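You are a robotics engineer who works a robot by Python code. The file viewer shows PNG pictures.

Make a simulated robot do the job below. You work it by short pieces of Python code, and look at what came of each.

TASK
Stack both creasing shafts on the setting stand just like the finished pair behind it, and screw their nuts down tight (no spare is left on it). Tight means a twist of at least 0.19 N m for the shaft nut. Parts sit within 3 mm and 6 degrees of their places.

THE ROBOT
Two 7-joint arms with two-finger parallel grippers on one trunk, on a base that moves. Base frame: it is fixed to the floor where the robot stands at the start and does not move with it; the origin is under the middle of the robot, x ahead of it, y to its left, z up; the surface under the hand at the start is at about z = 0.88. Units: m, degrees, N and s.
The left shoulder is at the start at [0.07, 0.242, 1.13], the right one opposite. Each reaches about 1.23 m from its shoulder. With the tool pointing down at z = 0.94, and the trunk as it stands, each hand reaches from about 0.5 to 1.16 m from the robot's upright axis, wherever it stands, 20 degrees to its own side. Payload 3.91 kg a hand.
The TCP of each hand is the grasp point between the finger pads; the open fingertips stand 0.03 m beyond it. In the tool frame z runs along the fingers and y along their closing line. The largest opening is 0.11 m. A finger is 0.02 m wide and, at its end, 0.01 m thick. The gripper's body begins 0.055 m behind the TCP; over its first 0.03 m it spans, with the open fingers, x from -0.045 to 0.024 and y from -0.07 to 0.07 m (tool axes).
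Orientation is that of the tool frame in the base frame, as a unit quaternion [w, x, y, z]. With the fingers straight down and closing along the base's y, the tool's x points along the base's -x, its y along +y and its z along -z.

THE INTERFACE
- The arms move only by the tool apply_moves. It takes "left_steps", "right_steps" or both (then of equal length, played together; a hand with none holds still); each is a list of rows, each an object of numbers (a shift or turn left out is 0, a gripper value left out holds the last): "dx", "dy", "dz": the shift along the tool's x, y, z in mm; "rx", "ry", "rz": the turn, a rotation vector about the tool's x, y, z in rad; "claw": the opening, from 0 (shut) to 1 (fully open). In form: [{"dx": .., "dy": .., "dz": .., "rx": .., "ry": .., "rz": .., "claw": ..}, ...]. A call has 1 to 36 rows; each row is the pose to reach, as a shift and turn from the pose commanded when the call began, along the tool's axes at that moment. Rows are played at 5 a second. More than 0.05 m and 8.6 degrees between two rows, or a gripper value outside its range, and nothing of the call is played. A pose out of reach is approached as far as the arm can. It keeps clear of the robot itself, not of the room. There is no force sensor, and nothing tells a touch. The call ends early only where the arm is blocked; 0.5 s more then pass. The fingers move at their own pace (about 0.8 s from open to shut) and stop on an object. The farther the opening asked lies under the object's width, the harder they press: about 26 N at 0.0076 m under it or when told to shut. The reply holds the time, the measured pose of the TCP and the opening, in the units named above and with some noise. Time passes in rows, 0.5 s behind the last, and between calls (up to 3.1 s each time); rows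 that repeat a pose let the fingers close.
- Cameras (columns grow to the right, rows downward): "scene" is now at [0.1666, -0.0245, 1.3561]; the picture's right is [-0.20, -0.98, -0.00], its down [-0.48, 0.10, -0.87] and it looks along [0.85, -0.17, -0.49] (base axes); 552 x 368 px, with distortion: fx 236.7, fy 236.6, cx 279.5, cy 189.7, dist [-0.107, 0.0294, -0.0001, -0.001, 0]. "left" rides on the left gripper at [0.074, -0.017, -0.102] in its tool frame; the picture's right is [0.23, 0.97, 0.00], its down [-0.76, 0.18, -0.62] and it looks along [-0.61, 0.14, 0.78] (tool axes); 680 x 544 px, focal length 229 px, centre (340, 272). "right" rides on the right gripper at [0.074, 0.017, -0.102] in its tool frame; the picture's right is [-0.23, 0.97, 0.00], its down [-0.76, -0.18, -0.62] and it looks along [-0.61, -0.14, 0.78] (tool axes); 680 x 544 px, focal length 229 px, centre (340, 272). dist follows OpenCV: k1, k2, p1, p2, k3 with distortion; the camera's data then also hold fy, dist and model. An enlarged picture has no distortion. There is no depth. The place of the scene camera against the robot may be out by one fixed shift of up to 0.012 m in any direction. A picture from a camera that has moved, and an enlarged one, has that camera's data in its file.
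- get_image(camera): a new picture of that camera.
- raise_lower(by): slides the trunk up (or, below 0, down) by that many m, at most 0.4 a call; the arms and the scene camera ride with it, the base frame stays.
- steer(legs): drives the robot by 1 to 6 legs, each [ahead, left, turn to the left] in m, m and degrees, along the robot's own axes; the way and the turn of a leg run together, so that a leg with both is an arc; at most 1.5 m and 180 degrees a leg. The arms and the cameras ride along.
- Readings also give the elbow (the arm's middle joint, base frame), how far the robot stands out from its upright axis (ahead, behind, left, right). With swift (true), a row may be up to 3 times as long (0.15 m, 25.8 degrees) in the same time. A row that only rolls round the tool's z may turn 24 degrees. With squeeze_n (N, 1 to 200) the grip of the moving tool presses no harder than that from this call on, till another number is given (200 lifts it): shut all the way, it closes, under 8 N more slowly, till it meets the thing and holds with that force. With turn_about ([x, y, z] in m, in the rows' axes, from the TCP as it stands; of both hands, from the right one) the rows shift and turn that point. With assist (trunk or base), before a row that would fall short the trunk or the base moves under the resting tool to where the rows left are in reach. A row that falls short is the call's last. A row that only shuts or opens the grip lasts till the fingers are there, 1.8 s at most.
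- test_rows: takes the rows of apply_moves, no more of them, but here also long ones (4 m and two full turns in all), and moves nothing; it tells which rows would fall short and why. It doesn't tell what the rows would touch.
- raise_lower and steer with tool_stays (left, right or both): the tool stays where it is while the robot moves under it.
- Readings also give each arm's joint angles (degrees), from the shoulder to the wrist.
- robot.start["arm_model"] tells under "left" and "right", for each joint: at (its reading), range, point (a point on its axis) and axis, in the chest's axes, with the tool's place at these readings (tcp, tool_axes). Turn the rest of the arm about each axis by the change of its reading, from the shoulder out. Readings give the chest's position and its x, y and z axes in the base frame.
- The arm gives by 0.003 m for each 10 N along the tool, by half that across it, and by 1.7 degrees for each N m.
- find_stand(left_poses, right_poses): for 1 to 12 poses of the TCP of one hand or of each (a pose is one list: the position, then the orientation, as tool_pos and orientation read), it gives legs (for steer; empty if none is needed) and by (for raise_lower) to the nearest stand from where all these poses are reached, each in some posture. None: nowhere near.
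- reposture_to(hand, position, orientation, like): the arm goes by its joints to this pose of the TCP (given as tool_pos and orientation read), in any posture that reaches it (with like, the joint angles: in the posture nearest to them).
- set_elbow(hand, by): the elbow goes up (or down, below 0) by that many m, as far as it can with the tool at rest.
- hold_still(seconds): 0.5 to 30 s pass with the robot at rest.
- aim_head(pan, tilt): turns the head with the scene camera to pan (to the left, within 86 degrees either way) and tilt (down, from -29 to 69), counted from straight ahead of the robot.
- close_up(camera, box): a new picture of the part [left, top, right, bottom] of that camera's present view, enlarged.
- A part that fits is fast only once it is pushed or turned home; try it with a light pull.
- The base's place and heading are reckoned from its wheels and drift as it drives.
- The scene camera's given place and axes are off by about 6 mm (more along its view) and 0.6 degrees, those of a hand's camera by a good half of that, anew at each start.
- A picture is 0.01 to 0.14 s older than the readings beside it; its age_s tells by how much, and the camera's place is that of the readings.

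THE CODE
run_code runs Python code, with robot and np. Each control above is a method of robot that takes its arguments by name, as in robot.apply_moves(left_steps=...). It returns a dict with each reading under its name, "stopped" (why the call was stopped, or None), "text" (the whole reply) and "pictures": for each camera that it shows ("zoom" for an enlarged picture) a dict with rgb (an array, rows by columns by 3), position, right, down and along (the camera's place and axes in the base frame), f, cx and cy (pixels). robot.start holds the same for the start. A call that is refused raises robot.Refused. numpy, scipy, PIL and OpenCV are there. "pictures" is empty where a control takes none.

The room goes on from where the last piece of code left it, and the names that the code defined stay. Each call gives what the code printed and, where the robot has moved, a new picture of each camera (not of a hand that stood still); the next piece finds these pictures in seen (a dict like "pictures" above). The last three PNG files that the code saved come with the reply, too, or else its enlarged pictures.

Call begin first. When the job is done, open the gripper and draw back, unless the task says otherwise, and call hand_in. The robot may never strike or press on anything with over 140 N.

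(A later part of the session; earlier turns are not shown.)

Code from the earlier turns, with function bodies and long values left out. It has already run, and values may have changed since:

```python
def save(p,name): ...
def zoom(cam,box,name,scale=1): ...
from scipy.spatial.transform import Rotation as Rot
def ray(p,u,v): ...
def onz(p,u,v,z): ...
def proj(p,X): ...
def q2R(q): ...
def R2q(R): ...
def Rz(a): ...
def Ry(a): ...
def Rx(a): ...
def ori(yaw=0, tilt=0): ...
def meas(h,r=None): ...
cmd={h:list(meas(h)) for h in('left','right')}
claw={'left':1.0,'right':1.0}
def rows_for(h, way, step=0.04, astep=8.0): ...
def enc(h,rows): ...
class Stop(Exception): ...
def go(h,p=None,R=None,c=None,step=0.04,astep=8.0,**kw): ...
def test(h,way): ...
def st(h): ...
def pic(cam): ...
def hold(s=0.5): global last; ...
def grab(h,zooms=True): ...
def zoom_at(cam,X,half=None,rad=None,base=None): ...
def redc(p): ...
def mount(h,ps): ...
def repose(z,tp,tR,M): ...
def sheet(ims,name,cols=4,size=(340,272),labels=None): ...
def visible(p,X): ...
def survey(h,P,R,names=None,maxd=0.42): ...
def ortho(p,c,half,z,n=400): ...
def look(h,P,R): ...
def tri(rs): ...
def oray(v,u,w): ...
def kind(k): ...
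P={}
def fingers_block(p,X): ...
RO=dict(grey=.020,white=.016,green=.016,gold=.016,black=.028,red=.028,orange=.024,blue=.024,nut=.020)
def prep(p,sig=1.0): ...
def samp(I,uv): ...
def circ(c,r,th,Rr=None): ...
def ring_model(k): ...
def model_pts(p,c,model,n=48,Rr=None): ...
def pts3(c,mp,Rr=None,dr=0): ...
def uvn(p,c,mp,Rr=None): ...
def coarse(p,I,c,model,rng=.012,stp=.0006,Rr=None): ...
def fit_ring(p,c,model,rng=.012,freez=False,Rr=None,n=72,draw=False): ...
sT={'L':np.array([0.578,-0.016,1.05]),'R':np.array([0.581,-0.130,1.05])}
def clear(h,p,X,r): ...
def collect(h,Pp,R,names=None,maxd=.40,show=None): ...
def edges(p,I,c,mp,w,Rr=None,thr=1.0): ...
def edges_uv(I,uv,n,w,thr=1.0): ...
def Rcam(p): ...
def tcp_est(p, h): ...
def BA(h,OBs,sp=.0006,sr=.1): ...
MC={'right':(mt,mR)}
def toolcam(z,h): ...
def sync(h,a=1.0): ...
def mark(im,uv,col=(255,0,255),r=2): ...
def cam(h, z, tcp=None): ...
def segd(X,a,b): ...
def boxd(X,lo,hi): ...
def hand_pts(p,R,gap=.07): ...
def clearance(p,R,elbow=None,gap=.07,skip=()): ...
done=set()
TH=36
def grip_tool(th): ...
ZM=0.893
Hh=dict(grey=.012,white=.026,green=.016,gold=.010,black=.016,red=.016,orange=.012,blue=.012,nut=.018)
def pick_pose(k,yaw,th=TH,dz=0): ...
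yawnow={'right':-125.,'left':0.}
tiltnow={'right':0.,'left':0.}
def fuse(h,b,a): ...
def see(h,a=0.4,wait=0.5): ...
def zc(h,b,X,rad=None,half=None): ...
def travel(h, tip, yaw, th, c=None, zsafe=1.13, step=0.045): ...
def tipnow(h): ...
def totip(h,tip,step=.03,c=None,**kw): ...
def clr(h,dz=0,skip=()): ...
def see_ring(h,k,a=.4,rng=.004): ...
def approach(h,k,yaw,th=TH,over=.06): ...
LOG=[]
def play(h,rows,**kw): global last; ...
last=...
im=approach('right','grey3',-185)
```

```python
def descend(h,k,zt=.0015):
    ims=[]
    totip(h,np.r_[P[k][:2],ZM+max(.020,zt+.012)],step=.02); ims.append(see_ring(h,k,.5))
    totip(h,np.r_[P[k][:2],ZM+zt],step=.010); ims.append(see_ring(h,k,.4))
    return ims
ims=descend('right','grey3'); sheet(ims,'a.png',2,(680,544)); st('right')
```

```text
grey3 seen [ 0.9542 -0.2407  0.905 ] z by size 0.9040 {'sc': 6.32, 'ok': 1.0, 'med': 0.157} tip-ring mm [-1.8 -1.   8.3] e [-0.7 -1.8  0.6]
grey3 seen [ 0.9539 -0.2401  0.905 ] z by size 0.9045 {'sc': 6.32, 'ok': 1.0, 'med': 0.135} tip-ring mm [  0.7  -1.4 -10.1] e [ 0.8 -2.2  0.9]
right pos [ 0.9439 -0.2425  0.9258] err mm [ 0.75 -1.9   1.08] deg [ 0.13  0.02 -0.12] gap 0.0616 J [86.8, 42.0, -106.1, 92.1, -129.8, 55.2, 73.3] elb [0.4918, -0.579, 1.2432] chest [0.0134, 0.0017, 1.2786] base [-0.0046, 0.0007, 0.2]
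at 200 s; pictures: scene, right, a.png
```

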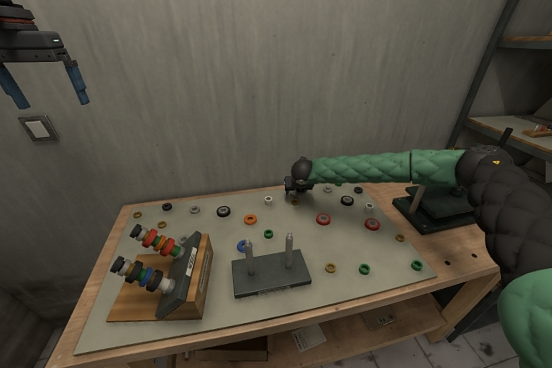

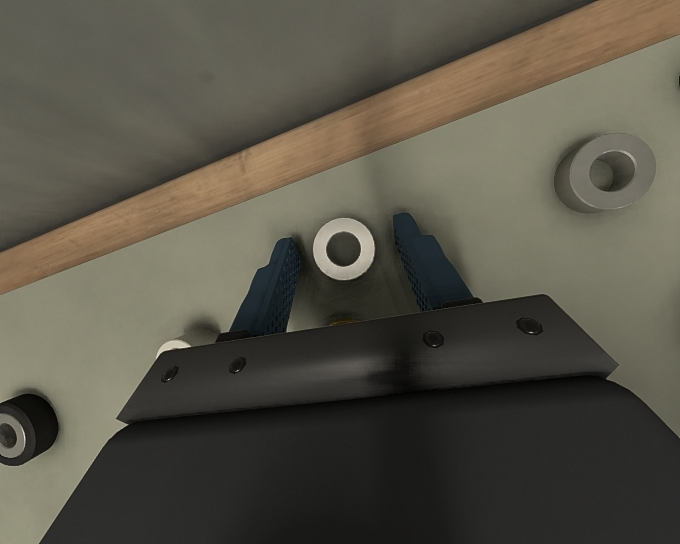

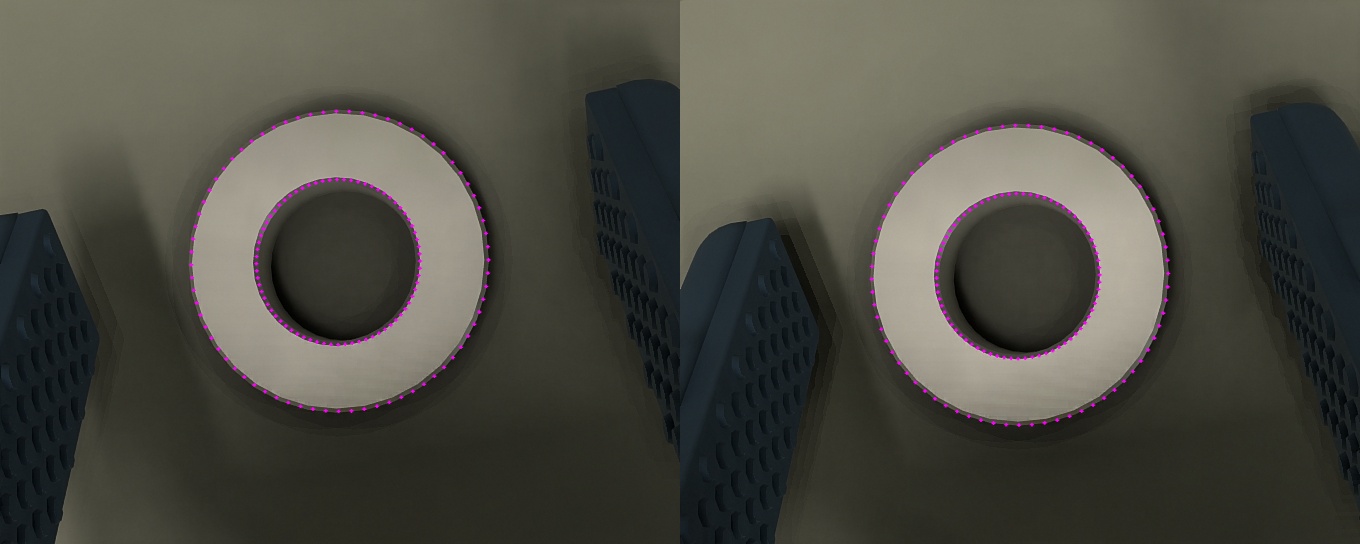

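```python
def ring_model(k):
    kd=kind(k); ro=RO[kd]; H=Hh[kd]
    if kd in('red','black'): return [(.0187,0,'all'),(.0111,0,'all')]
    if kd=='nut': return [(ro,-.0005,'far'),(.0064,0,'all')]
    return [(ro-.0005,0,'all'),(.0111,0,'all')]
inhand={}
def see_held(h,k,rng=.003):
    b=see(h,.3); g,up=grip_tool(tiltnow[h]); c0=cmd[h][0]+cmd[h][1]@inhand[h]
    z=zc(h,b,c0,rad=.04); c,info=fit_ring(z,c0,ring_model(k),rng=rng,freez=True,draw=True); im=info.pop('im')
    new=cmd[h][1].T@(c-cmd[h][0]); print(k,'held: top centre vs tip mm',((c-tipnow(h))*1000).round(2),'moved',((cmd[h][1]@(new-inhand[h]))*1000).round(2),info,'gap',last[h+'_finger_gap'])
    inhand[h]=new; return im
def grip(h,k,f=15):
    inhand[h]=cmd[h][1].T@(P[k]-cmd[h][0])
    go(h,c=0.0,squeeze_n=f); ims=[see_held(h,k)]
    totip(h,tipnow(h)+[0,0,.04],step=.015); ims.append(see_held(h,k)); return ims
ims=grip('right','grey3')
z=zoom_at('scene',tipnow('right')); ims.append(z['rgb'])
sheet(ims,'a.png',3,(560,448))
```

```text
grey3 held: top centre vs tip mm [-0.66  0.31  9.7 ] moved [ 0.01 -1.12 -0.44] {'sc': 6.09, 'ok': 0.99, 'med': 0.03} gap 0.0366
grey3 held: top centre vs tip mm [-0.64  0.32  9.62] moved [ 0.01 -0.01 -0.08] {'sc': 6.12, 'ok': 0.99, 'med': 0.028} gap 0.0366
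at 204 s; pictures: scene, right, a.png
```

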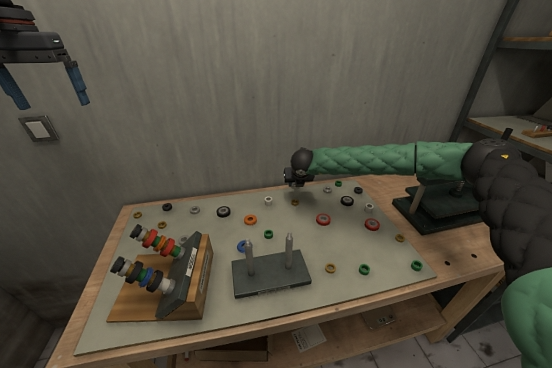

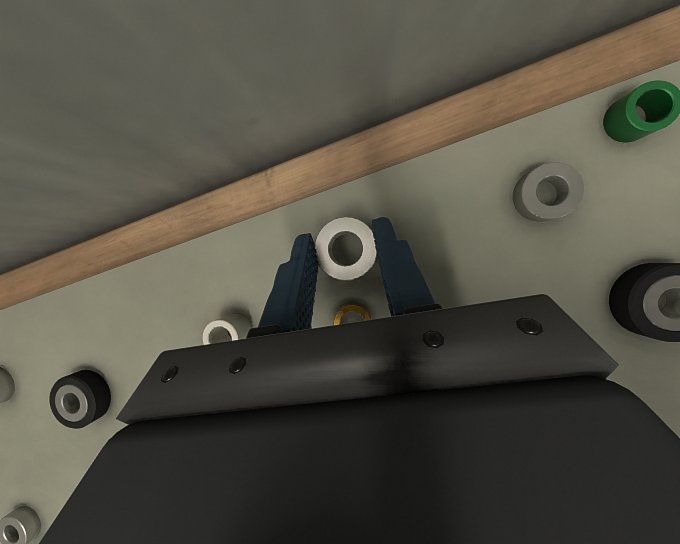

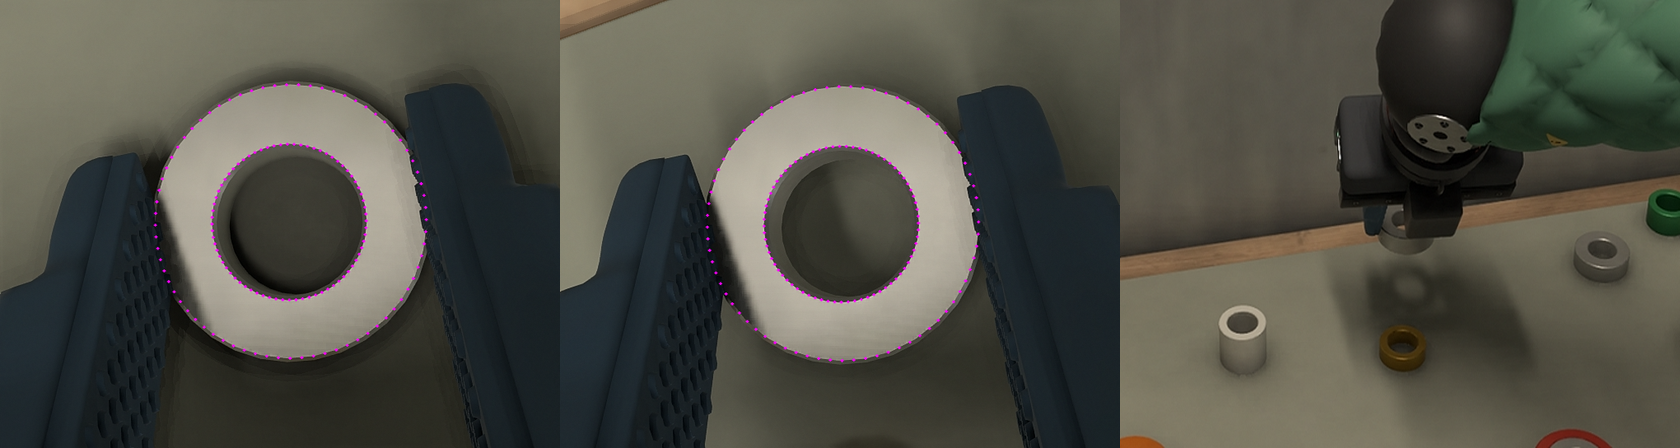

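```python
sT['L'][2]=sT['R'][2]=1.061
def ringtop(h): return cmd[h][0]+cmd[h][1]@inhand[h]
def toring(h,top,step=.02,c=None,**kw):
    R=ori(yawnow[h],-tiltnow[h]); return go(h,np.array(top)-R@inhand[h],R,c=c,step=step,**kw)
def carry(h,k,s,yaw,over=.012):
    travel(h,np.r_[sT[s][:2],1.12],yaw,tiltnow[h],zsafe=1.12); see(h,.9,0)
    toring(h,sT[s]+[0,0,Hh[kind(k)]+over],step=.025)
carry('right','grey3','R',-135); im=see_held('right','grey3'); st('right')
b=see('right',.5); z=zc('right',b,sT['R'])
im2=z['rgb'].copy(); th=np.linspace(0,6.283,40)
for r,dz,col in((.0049,0,(255,0,255)),(.010,-.0223,(255,0,0))): mark(im2,proj(z,circ(sT['R']+[0,0,dz],r,th)),col,1)
sheet([z['rgb'],im2],'a.png',2,(816,653)); print(clr('right',-.155,skip=('R','grey3')))
```

```text
grey3 held: top centre vs tip mm [-0.65 -0.32  9.53] moved [ 0.01 -0.02 -0.09] {'sc': 6.21, 'ok': 1.0, 'med': 0.021} gap 0.0366
right pos [ 0.5685 -0.1316  1.1054] err mm [-0.91  0.09  0.25] deg [ 0.2  -0.11  0.25] gap 0.0366 J [98.0, 60.8, -102.2, 142.0, -116.9, 55.3, 44.8] elb [0.3656, -0.6977, 1.3226] chest [0.01, 0.0001, 1.2859] base [-0.0046, 0.0007, 0.2]
[(8, 'plate'), (52, 'L'), (69, 'gold2')]
at 210 s; pictures: scene, right, a.png
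```

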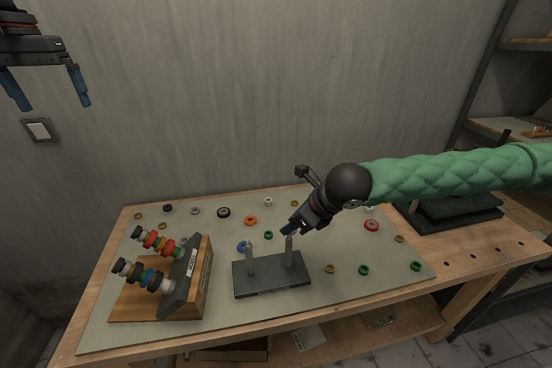

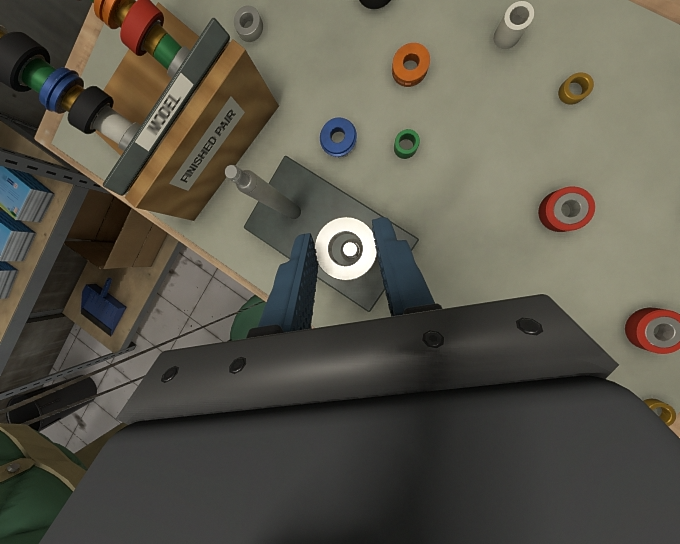

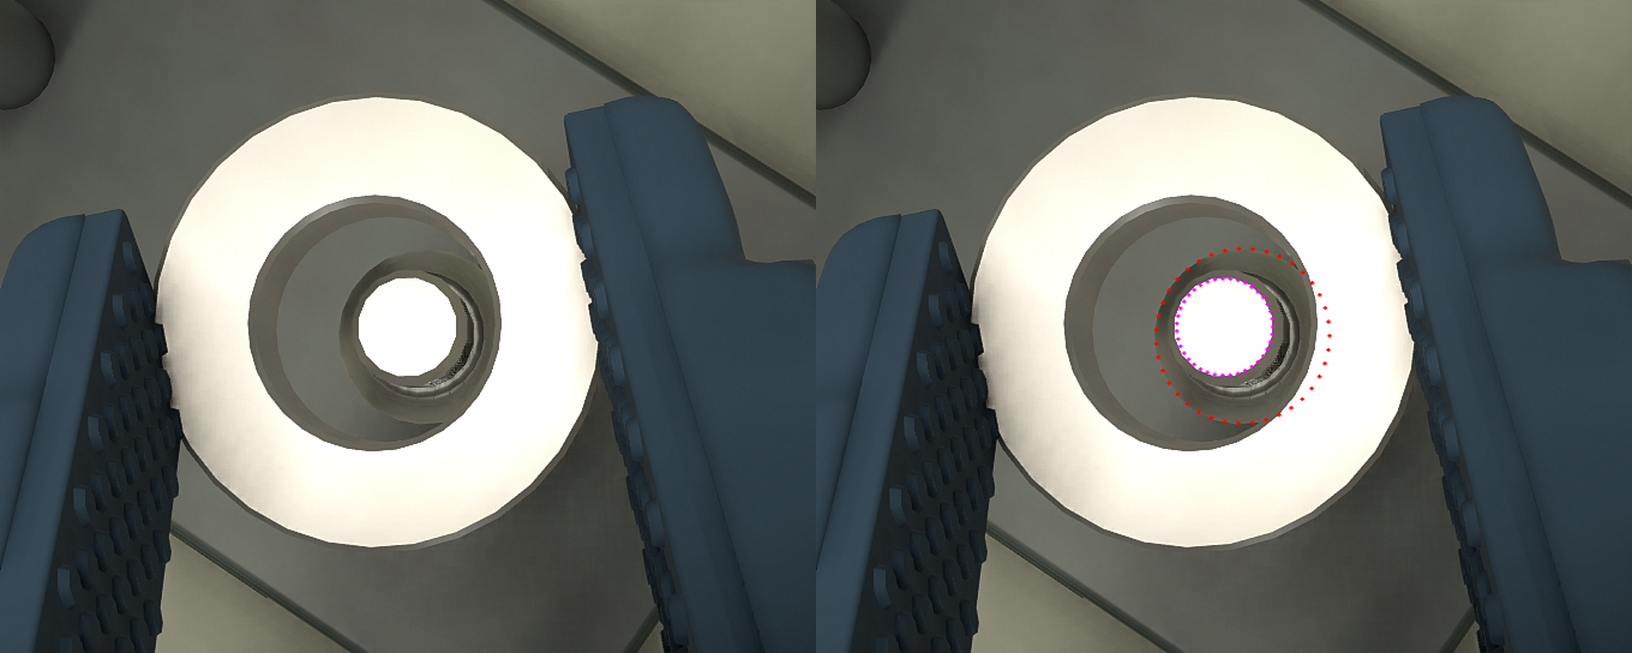

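```python
SHM=[(.0049,0,'all')]
def see_shaft(h,s,a=.3,rng=.003,model=None,upd=True):
    b=see(h,a); z=zc(h,b,sT[s],rad=.02); c,info=fit_ring(z,sT[s],model or SHM,rng=rng,draw=True); im=info.pop('im')
    c2,_=fit_ring(z,c,model or SHM,rng=0,freez=True)
    d=c-sT[s]
    good=info['sc']>3.0 and info['med']<.15 and info['ok']>.7
    if upd and good: cmd[h][0]=cmd[h][0]-np.r_[d[:2],0]
    off=(ringtop(h)-sT[s])*1000
    print('shaft',s,'d',(d[:2]*1000).round(2),'zsize %.4f'%c2[2],info,'ringtop-tip',off.round(2),'' if good else 'BAD FIT')
    return im,off,good
h,k,s='right','grey3','R'; H=Hh['grey']; ims=[]
im,off,g=see_shaft(h,s); ims.append(im)
toring(h,sT[s]+[0,0,H+.002],step=.01); im,off,g=see_shaft(h,s); ims.append(im)
toring(h,sT[s]+[0,0,H-.008],step=.01); im,off,g=see_shaft(h,s); ims.append(im)
toring(h,sT[s]+[0,0,H-.016],step=.01); im,off,g=see_shaft(h,s); ims.append(im)
sheet(ims,'a.png',4,(408,326))
```

```text
shaft R d [-0.37  0.21] zsize 1.0640 {'sc': 6.32, 'ok': 1.0, 'med': 0.091} ringtop-tip [-1.02  0.1  23.85] 
shaft R d [-0.09 -0.53] zsize 1.0637 {'sc': 6.32, 'ok': 1.0, 'med': 0.083} ringtop-tip [ 0.04  0.3  13.97] 
shaft R d [-0.63 -0.65] zsize 1.0633 {'sc': 6.32, 'ok': 1.0, 'med': 0.075} ringtop-tip [0.82 0.87 4.02] 
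shaft R d [ 0.42 -0.25] zsize 1.0622 {'sc': 6.32, 'ok': 1.0, 'med': 0.042} ringtop-tip [-0.8   0.22 -3.35]
at 214 s; pictures: scene, right, a.png
```

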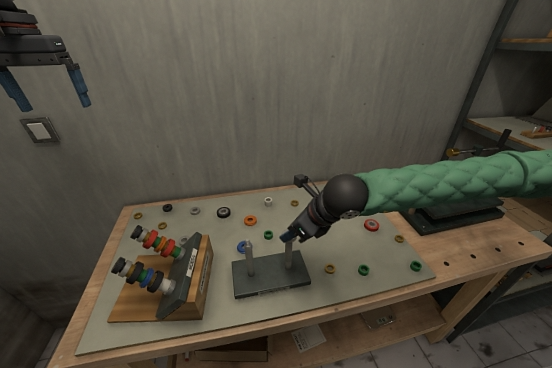

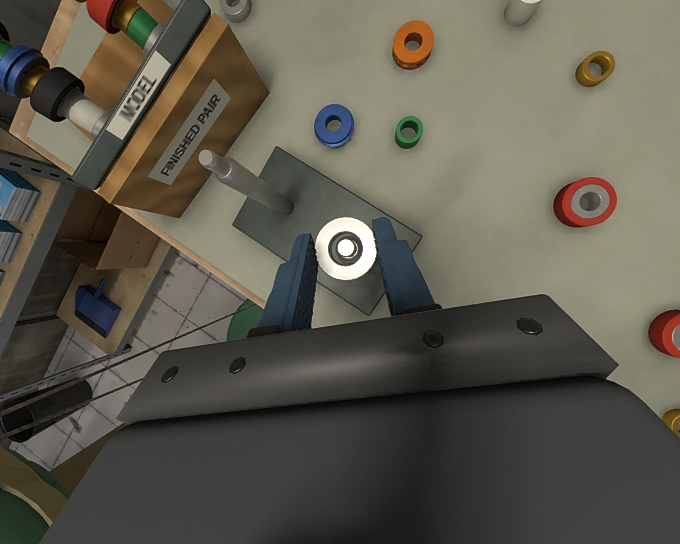

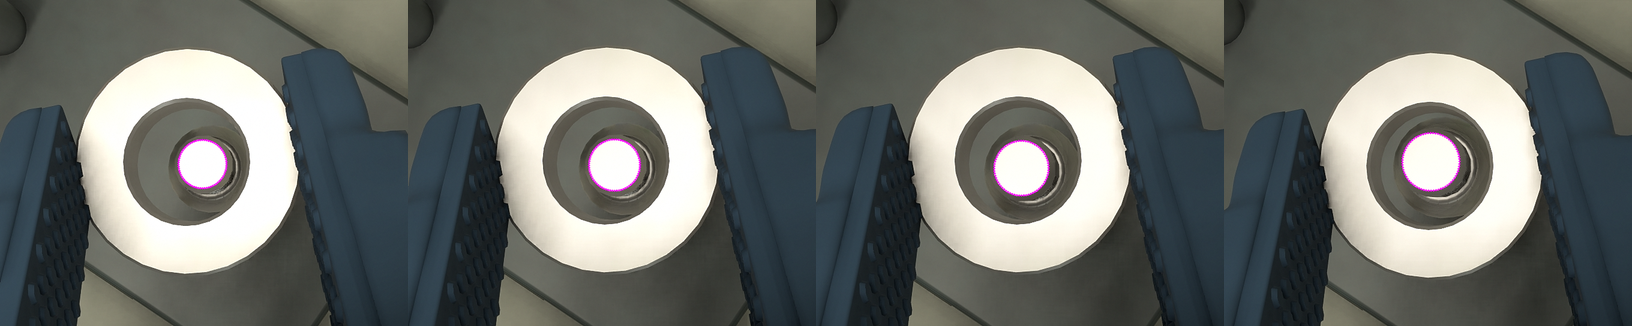

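```python
SHM=[(.00495,0,'all')]
ims=[]
cmd[h][0]+=np.array([0.0003,0,0])
for dz in(-.028,-.05,-.08):
    toring(h,sT[s]+[0,0,H+dz],step=.004); b=see(h,.2); print((b['e']*1000).round(1)); z=zc(h,b,ringtop(h),rad=.05); ims.append(z['rgb'])
    c,info=fit_ring(z,ringtop(h),[(RO['grey']-.0005,0,'all')],rng=.002,freez=True); print(((c-ringtop(h))*1000).round(2),info,last[h+'_finger_gap'])
ims.append(zoom_at('scene',ringtop(h)+[0,0,.05],half=60)['rgb'])
sheet(ims,'a.png',4,(408,326))
```

```text
[-0.7 -0.5  2.6]
[-0.01  0.03 -0.07] {'sc': 6.11, 'ok': 0.99, 'med': 0.031} 0.0366
[ 0.1 -0.1  1.3]
[-0.01  0.02 -0.05] {'sc': 6.11, 'ok': 1.0, 'med': 0.031} 0.0366
[-0.6 -0.8  2.1]
[-0.02  0.03  0.03] {'sc': 5.51, 'ok': 0.83, 'med': 0.032} 0.0366
at 220 s; pictures: scene, right, a.png
```

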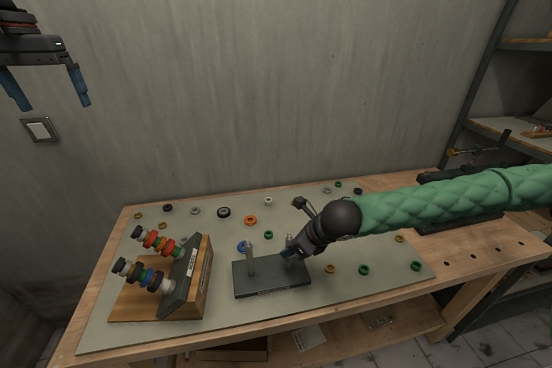

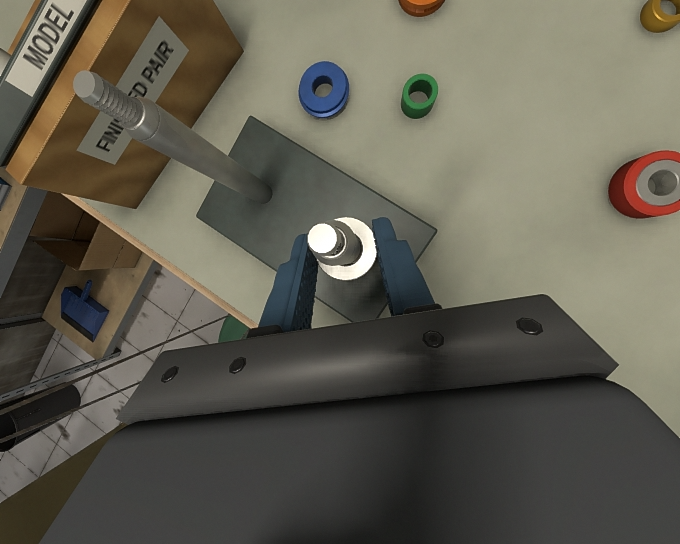

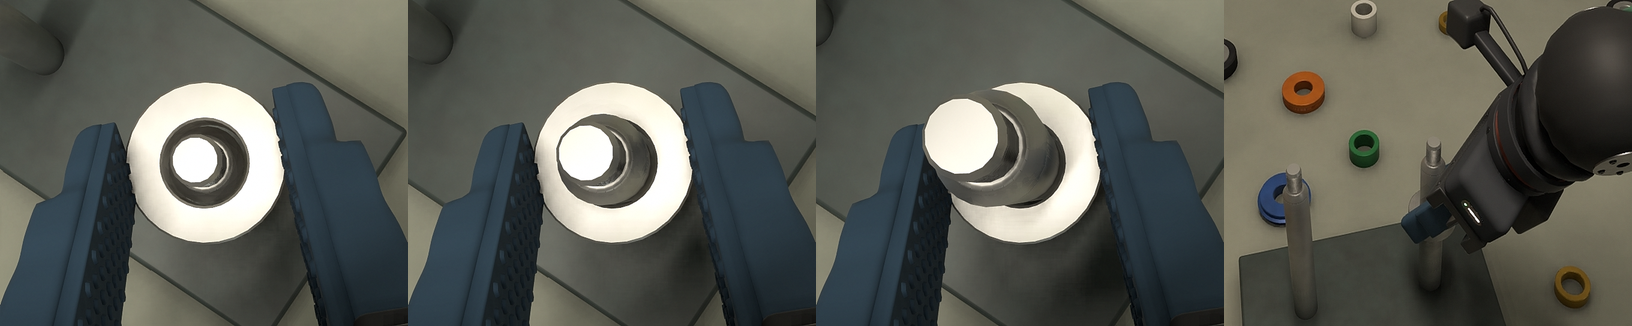

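```python
ZP=0.913
toring(h,np.r_[sT[s][:2],ZP+H+.03],step=.008); b=see(h,.4); print((b['e']*1000).round(1))
toring(h,np.r_[sT[s][:2],ZP+H+.006],step=.005); b=see(h,.4); print((b['e']*1000).round(1), b['position'])
ims=[b['rgb'],zoom_at('scene',ringtop(h)+[0,0,.07],half=60)['rgb']]
def release(h,k,extra=.014):
    go(h,c=(2*RO[kind(k)]+extra)/.11); hold(.5)
def rise(h,z=1.10):
    t=tipnow(h); totip(h,np.r_[t[:2],t[2]+.02],step=.01); totip(h,np.r_[t[:2],z],step=.025)
release(h,k); ims.append(pic(h)['rgb']); rise(h); done.add(k)
ims.append(zoom_at('scene',sT[s]-[0,0,.08],half=50)['rgb'])
sheet(ims,'a.png',2,(680,500))
```

```text
[-0.5 -0.3  1.7]
[ 0.9 -0.6  1.7] [ 0.581  -0.1411  1.0751]
at 227 s; pictures: scene, right, a.png
```

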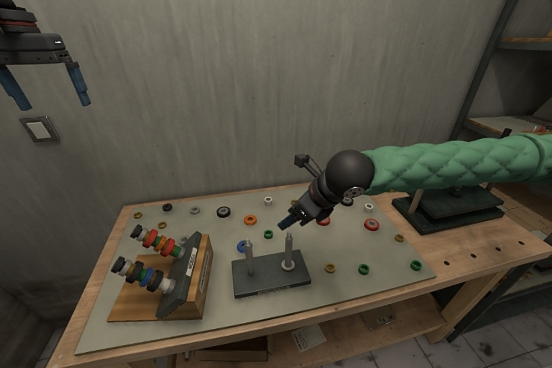

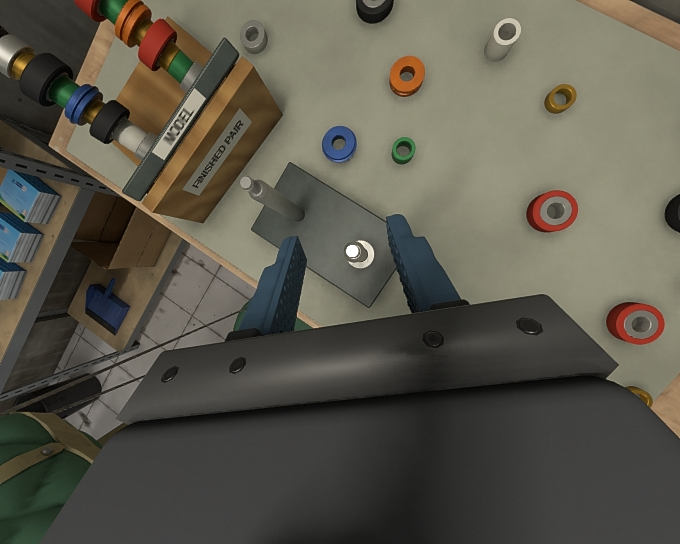

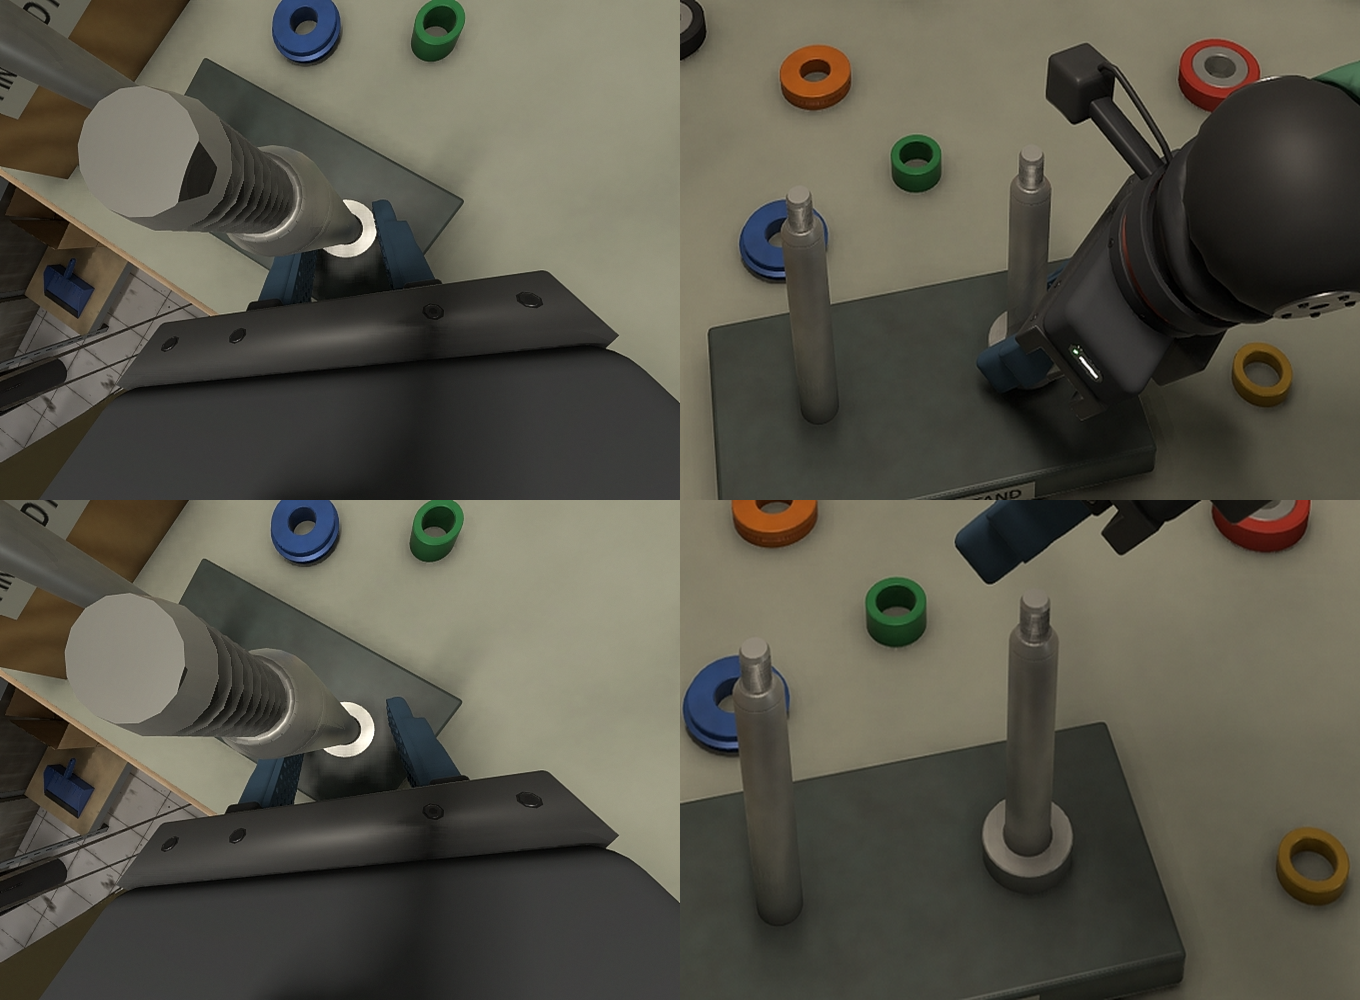

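```python
stackz={'L':ZP,'R':ZP+.012}; stack={'L':[],'R':['grey3']}
def see_ring(h,k,a=.4,rng=.004):
    b=see(h,a); z=zc(h,b,P[k],rad=.045); c,info=fit_ring(z,P[k],ring_model(k),rng=rng,draw=True)
    c2,i2=fit_ring(z,c,ring_model(k),rng=0,freez=True)
    im=info.pop('im'); print(k,'seen',c,'z by size %.4f'%c2[2],info,'tip-ring',((tipnow(h)-c)*1000).round(1),'e',(b['e']*1000).round(1))
    if info['sc']<3.3 or info['med']>.33:
        sheet([im],'bad.png',1,(680,544)); raise Stop('bad ring fit')
    P[k][:2]=c[:2]; return im
def pick(h,k,yaw,th=TH,f=15,zt=.001):
    ims=[approach(h,k,yaw,th)]
    cl_=clr(h,ZM+zt-tipnow(h)[2],skip=(k,))
    if cl_[0][0]<8: raise Stop('tight '+str(cl_))
    ims+=descend(h,k,zt)
    d=cmd[h][1].T@(np.r_[(tipnow(h)-P[k])[:2],0])
    if np.linalg.norm(d)>.0018:
        totip(h,np.r_[tipnow(h)[:2]+.8*(P[k]-tipnow(h))[:2],tipnow(h)[2]]); ims[-1]=see_ring(h,k,.3)
    ims+=grip(h,k,f)
    if abs(last[h+'_finger_gap']-(2*RO[kind(k)]-.003))>.0045: sheet(ims,'a.png',3,(453,362)); raise Stop('gap')
    return ims
ims=pick('right','green3',-100); sheet(ims,'a.png',3,(453,362))
```

```text
clear [(100, 'gold2'), (112, 'green4'), (130, 'handle')]
green3 seen [ 0.5294 -0.3533  0.909 ] z by size 0.9082 {'sc': 6.21, 'ok': 1.0, 'med': 0.044} tip-ring [ 0.1  3.2 46.3] e [0.8 3.4 2.9]
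clear at grip [(74, 'gold2'), (80, 'green4'), (104, 'red2')]
right pos [ 0.5278 -0.361   0.9852] err mm [0.35 0.36 0.06] deg [-0.   -0.03  0.01] gap 0.0537 J [83.0, 87.5, -101.1, 130.3, -75.4, 49.0, -48.8] elb [0.1244, -0.7807, 1.2683] chest [0.0089, -0.002, 1.2801] base [-0.0046, 0.0007, 0.2]
green3 seen [ 0.5302 -0.3518  0.909 ] z by size 0.9095 {'sc': 6.32, 'ok': 1.0, 'med': 0.051} tip-ring [-1.7 -2.   3. ] e [-1.8 -1.1 -2.1]
green3 seen [ 0.5296 -0.3529  0.909 ] z by size 0.9090 {'sc': 6.24, 'ok': 1.0, 'med': 0.027} tip-ring [  0.7   1.3 -15.4] e [ 0.5  0.3 -1.1]
green3 held: top centre vs tip mm [-0.51 -1.16 14.95] moved [ 0.24  0.09 -0.49] {'sc': 6.21, 'ok': 1.0, 'med': 0.031} gap 0.03
green3 held: top centre vs tip mm [-0.51 -1.16 14.98] moved [ 0.   -0.01  0.02] {'sc': 6.14, 'ok': 1.0, 'med': 0.032} gap 0.03
at 239 s; pictures: scene, right, a.png
```

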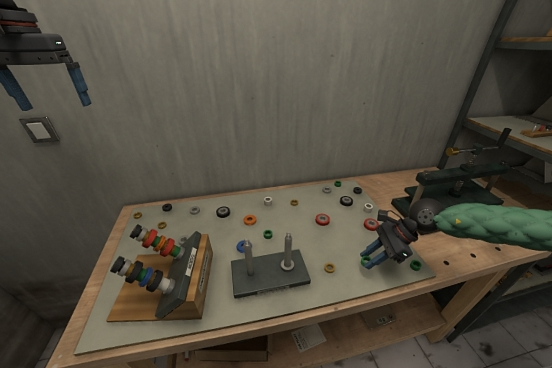

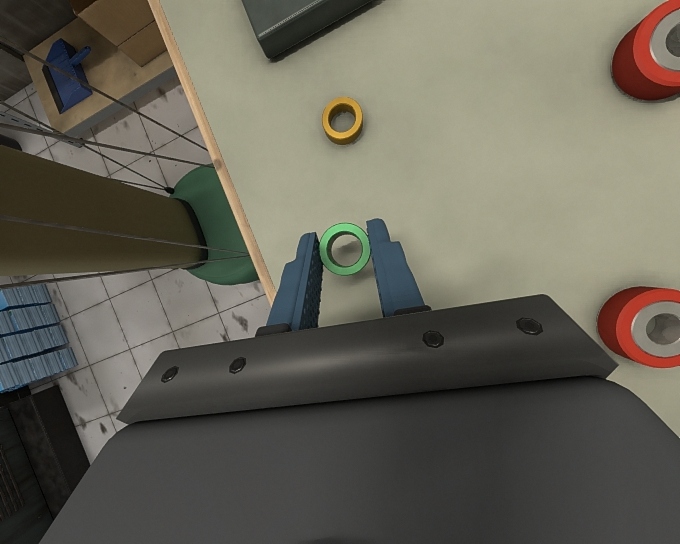

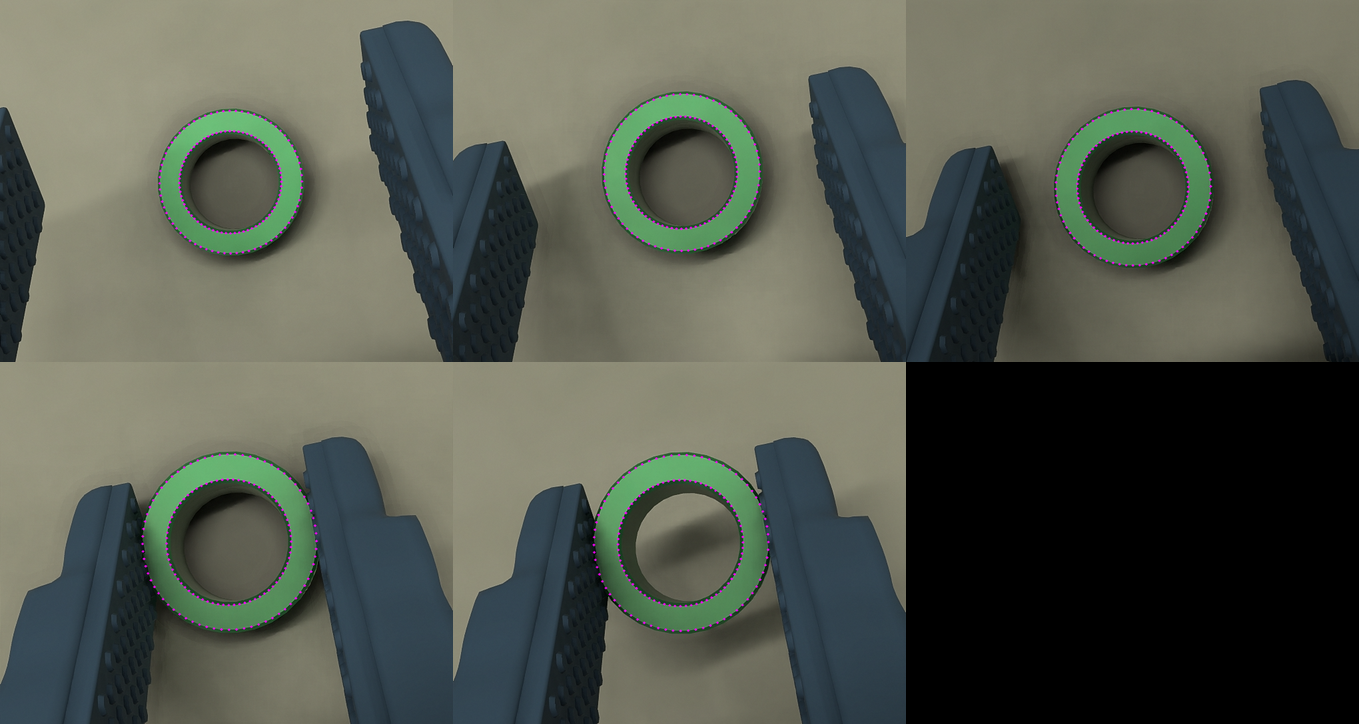

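```python
def see_shaft(h,s,a=.3,rng=.003,model=None,gain=.6):
    b=see(h,a); z=zc(h,b,sT[s],rad=.02); c,info=fit_ring(z,sT[s],model or SHM,rng=rng,draw=True); im=info.pop('im')
    c2,_=fit_ring(z,c,model or SHM,rng=0,freez=True)
    d=c-sT[s]; good=info['sc']>2.8 and info['med']<.15 and info['ok']>.7
    off=(ringtop(h)-c)*1000
    if good: cmd[h][0]=cmd[h][0]-gain*np.r_[d[:2],0]
    print('shaft',s,'d',(d[:2]*1000).round(2),'zsize %.4f'%c2[2],info,'ringtop-tip',off.round(2),'' if good else 'BAD FIT')
    return im,off,good
def thread_on(h,k,s,yaw):
    H=Hh[kind(k)]; carry(h,k,s,yaw,over=.010); ims=[see_held(h,k)]; st(h)
    im,off,g=see_shaft(h,s,.5,.004,gain=1.0); ims.append(im)
    if not g: sheet(ims,'a.png',2,(680,544)); raise Stop('shaft fit')
    for dz in(.001,-.007,-.014):
        toring(h,sT[s]+[0,0,H+dz],step=.008); im,off,g=see_shaft(h,s)
        if not g or np.linalg.norm(off[:2])>3: sheet(ims+[im],'a.png',2,(680,544)); raise Stop('shaft fit')
    n=0
    while np.linalg.norm(off[:2])>1.2 and n<4:
        toring(h,sT[s]+[0,0,H-.014+.002*((n+1)%2)]); im,off,g=see_shaft(h,s); n+=1
    ims.append(im); return ims
def outer(k):
    return [(.0187,0,'all')] if kind(k) in('red','black') else [(RO[kind(k)]-.0005,0,'all')]
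def check_held(h,k,a=.25):
    b=see(h,a); z=zc(h,b,ringtop(h),rad=.045); c,info=fit_ring(z,ringtop(h),outer(k),rng=.002,freez=True,draw=True); im=info.pop('im')
    d=(c-ringtop(h))*1000; print('  bottom z %.4f'%(ringtop(h)[2]-Hh[kind(k)]),'e',(b['e']*1000).round(1),'shift',d.round(2),info,last[h+'_finger_gap']); return im,d,b['e']*1000,c
def lower(h,k,s,above=.0025):
    H=Hh[kind(k)]; zt=stackz[s]+above; ims=[]
    if tiltnow[h]==0: zt=max(zt,sT[s][2]+.005-.085-(tipnow(h)[2]-(ringtop(h)[2]-H)))
    else: zt=max(zt,ZP+.006)
    zs_=[z for z in (sT[s][2]-.029,) if z>zt+.003]
    if zt<sT[s][2]-.06: zs_.append(zt+.012)
    for i,z in enumerate(zs_+[zt]):
        toring(h,np.r_[sT[s][:2],z+H],step=.004 if i!=1 or z==zt else .009); im,d,e,c=check_held(h,k)
        if i==0 and (np.linalg.norm(d)>2.0 or e[2]>5): sheet([im],'a.png',1,(680,544)); raise Stop('resistance')
    ims.append(im)
    release(h,k); im,d,e,c=check_held(h,k,.1); ims.append(im); print('top after release %.4f'%c[2],'expected %.4f'%(stackz[s]+H))
    rise(h); done.add(k); stackz[s]+=H; stack[s].append(k)
    ims.append(zoom_at('scene',sT[s]-[0,0,.075],half=46)['rgb']); return ims
def place(h,k,s,yaw):
    ims=thread_on(h,k,s,yaw); ims+=lower(h,k,s); sheet(ims,'a.png',3,(500,400))
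place('right','green3','R',-105)
```

```text
green3 held: top centre vs tip mm [-0.63 -1.13 14.97] moved [-0.    0.   -0.01] {'sc': 6.17, 'ok': 1.0, 'med': 0.031} gap 0.03
right pos [ 0.5745 -0.1351  1.1023] err mm [-0.31 -0.82  0.41] deg [ 0.23 -0.12 -0.05] gap 0.03 J [91.8, 63.1, -94.4, 135.4, -90.0, 51.0, -3.4] elb [0.3455, -0.7068, 1.2826] chest [0.0101, 0.0003, 1.2758] base [-0.0046, 0.0007, 0.2]
shaft R d [0.07 0.24] zsize 1.0628 {'sc': 6.32, 'ok': 1.0, 'med': 0.05} ringtop-tip [-0.39 -1.   26.04] 
shaft R d [ 0.45 -0.6 ] zsize 1.0630 {'sc': 6.32, 'ok': 1.0, 'med': 0.058} ringtop-tip [-0.58  0.64 16.69] 
shaft R d [ 1.21 -0.53] zsize 1.0626 {'sc': 6.32, 'ok': 1.0, 'med': 0.048} ringtop-tip [-1.45  0.56  8.51] 
shaft R d [ 0.94 -0.39] zsize 1.0632 {'sc': 6.32, 'ok': 1.0, 'med': 0.079} ringtop-tip [-1.28  0.35  1.34] 
shaft R d [ 0.15 -0.65] zsize 1.0628 {'sc': 6.32, 'ok': 1.0, 'med': 0.055} ringtop-tip [-0.05  0.6   3.63] 
  bottom z 1.0320 e [-0.7  0.2 -0.1] shift [-0.02  0.03 -0.26] {'sc': 5.96, 'ok': 1.0, 'med': 0.025} 0.03
  bottom z 0.9392 e [-0.2 -0.3 -1.1] shift [ 0.08 -1.55  0.99] {'sc': 4.3, 'ok': 0.88, 'med': 0.164} 0.0293
  bottom z 0.9276 e [-0.6  0.4  0.5] shift [-0.21 -1.32  4.71] {'sc': 3.78, 'ok': 0.71, 'med': 0.134} 0.0293
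  bottom z 0.9275 e [-0.2  0.3 -0.9] shift [ 0.21 -1.33  3.02] {'sc': 4.14, 'ok': 0.68, 'med': 0.03} 0.0463
top after release 0.9466 expected 0.9410
at 260 s; pictures: scene, right, a.png
```

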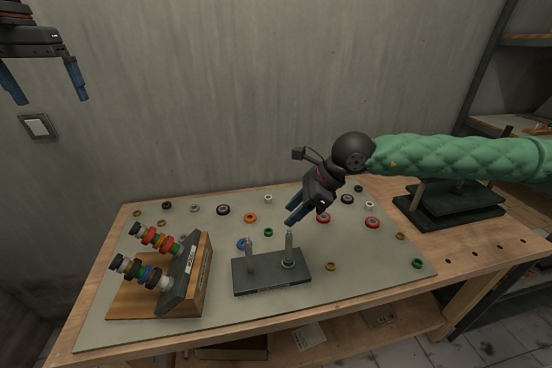

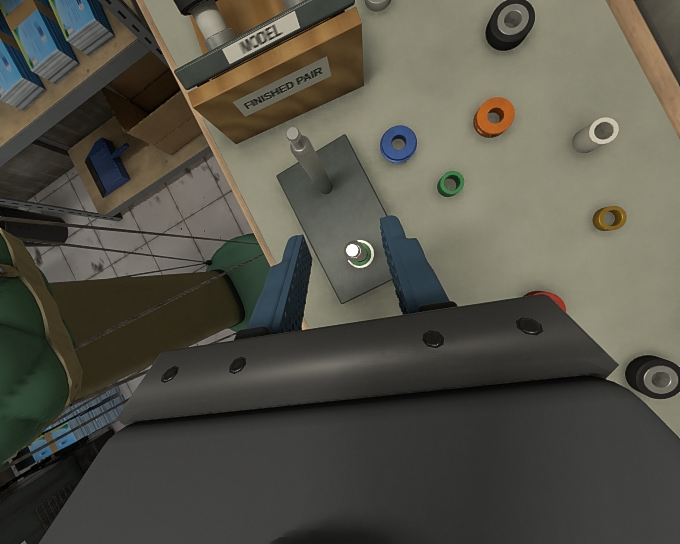

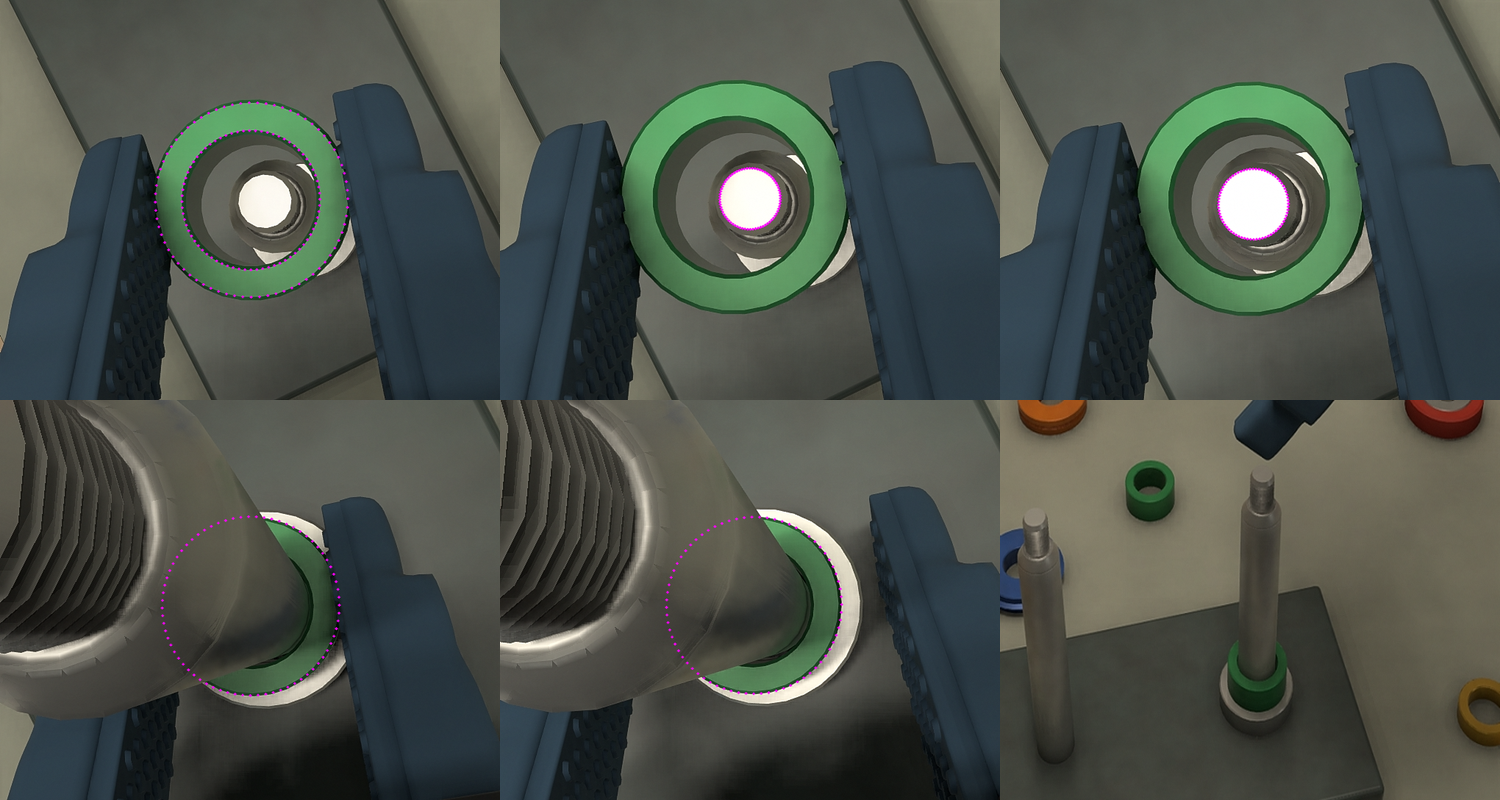

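```python
def lower(h,k,s,above=.0025):
    H=Hh[kind(k)]; zt=stackz[s]+above; ims=[]
    if tiltnow[h]==0: zt=max(zt,sT[s][2]+.005-.085-(tipnow(h)[2]-(ringtop(h)[2]-H)))
    else: zt=max(zt,ZP+.006)
    z0=sT[s][2]-.029
    zs_=list(np.linspace(z0,zt,int(np.ceil((z0-zt)/.025))+1)) if z0>zt+.003 else [zt]
    for i,z in enumerate(zs_):
        toring(h,np.r_[sT[s][:2],z+H],step=.004 if i==0 or z==zt else .007)
        if i==0:
            im,d,e,c=check_held(h,k)
            if np.linalg.norm(d)>2.5 or e[2]>5: sheet([im],'a.png',1,(680,544)); raise Stop('resistance')
        elif i<len(zs_)-1: see_shaft(h,s,.15,.002,gain=.6)
    b=see(h,.2); ims.append(zc(h,b,ringtop(h),rad=.05)['rgb']); print('e',(b['e']*1000).round(1),'gap',last[h+'_finger_gap'])
    release(h,k); ims.append(zc(h,b,ringtop(h),rad=.05)['rgb'])
    rise(h); done.add(k); stackz[s]+=H; stack[s].append(k)
    ims.append(zoom_at('scene',sT[s]-[0,0,.075],half=46)['rgb']); return ims
ims=pick('right','gold2',-100); sheet(ims,'a.png',3,(453,362))
```

```text
clear [(73, 'plate'), (93, 'R'), (149, 'red1')]
gold2 seen [ 0.5583 -0.2536  0.903 ] z by size 0.9026 {'sc': 6.32, 'ok': 1.0, 'med': 0.026} tip-ring [ 0.2 -0.6 50.3] e [-1.  -0.7  0.3]
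clear at grip [(56, 'plate'), (82, 'R'), (124, 'red1')]
right pos [ 0.5565 -0.2656  0.9832] err mm [-0.23 -0.13  0.07] deg [0.04 0.01 0.11] gap 0.0542 J [79.5, 76.6, -97.0, 131.2, -84.5, 46.8, -33.2] elb [0.2281, -0.7598, 1.2468] chest [0.0094, -0.0003, 1.28] base [-0.0046, 0.0007, 0.2]
gold2 seen [ 0.5587 -0.2537  0.903 ] z by size 0.9038 {'sc': 6.32, 'ok': 1.0, 'med': 0.066} tip-ring [-0.5 -0.1  9.3] e [-0.3 -0.4 -1.5]
gold2 seen [ 0.5581 -0.2531  0.903 ] z by size 0.9040 {'sc': 6.32, 'ok': 1.0, 'med': 0.089} tip-ring [ 0.9 -0.6 -9.7] e [ 0.4  0.1 -1.7]
gold2 held: top centre vs tip mm [-0.12  1.02 10.58] moved [0.75 0.44 0.89] {'sc': 6.32, 'ok': 1.0, 'med': 0.024} gap 0.0311
gold2 held: top centre vs tip mm [-0.12  1.01 10.63] moved [-0.   -0.    0.05] {'sc': 6.32, 'ok': 1.0, 'med': 0.023} gap 0.0311
at 271 s; pictures: scene, right, a.png
```

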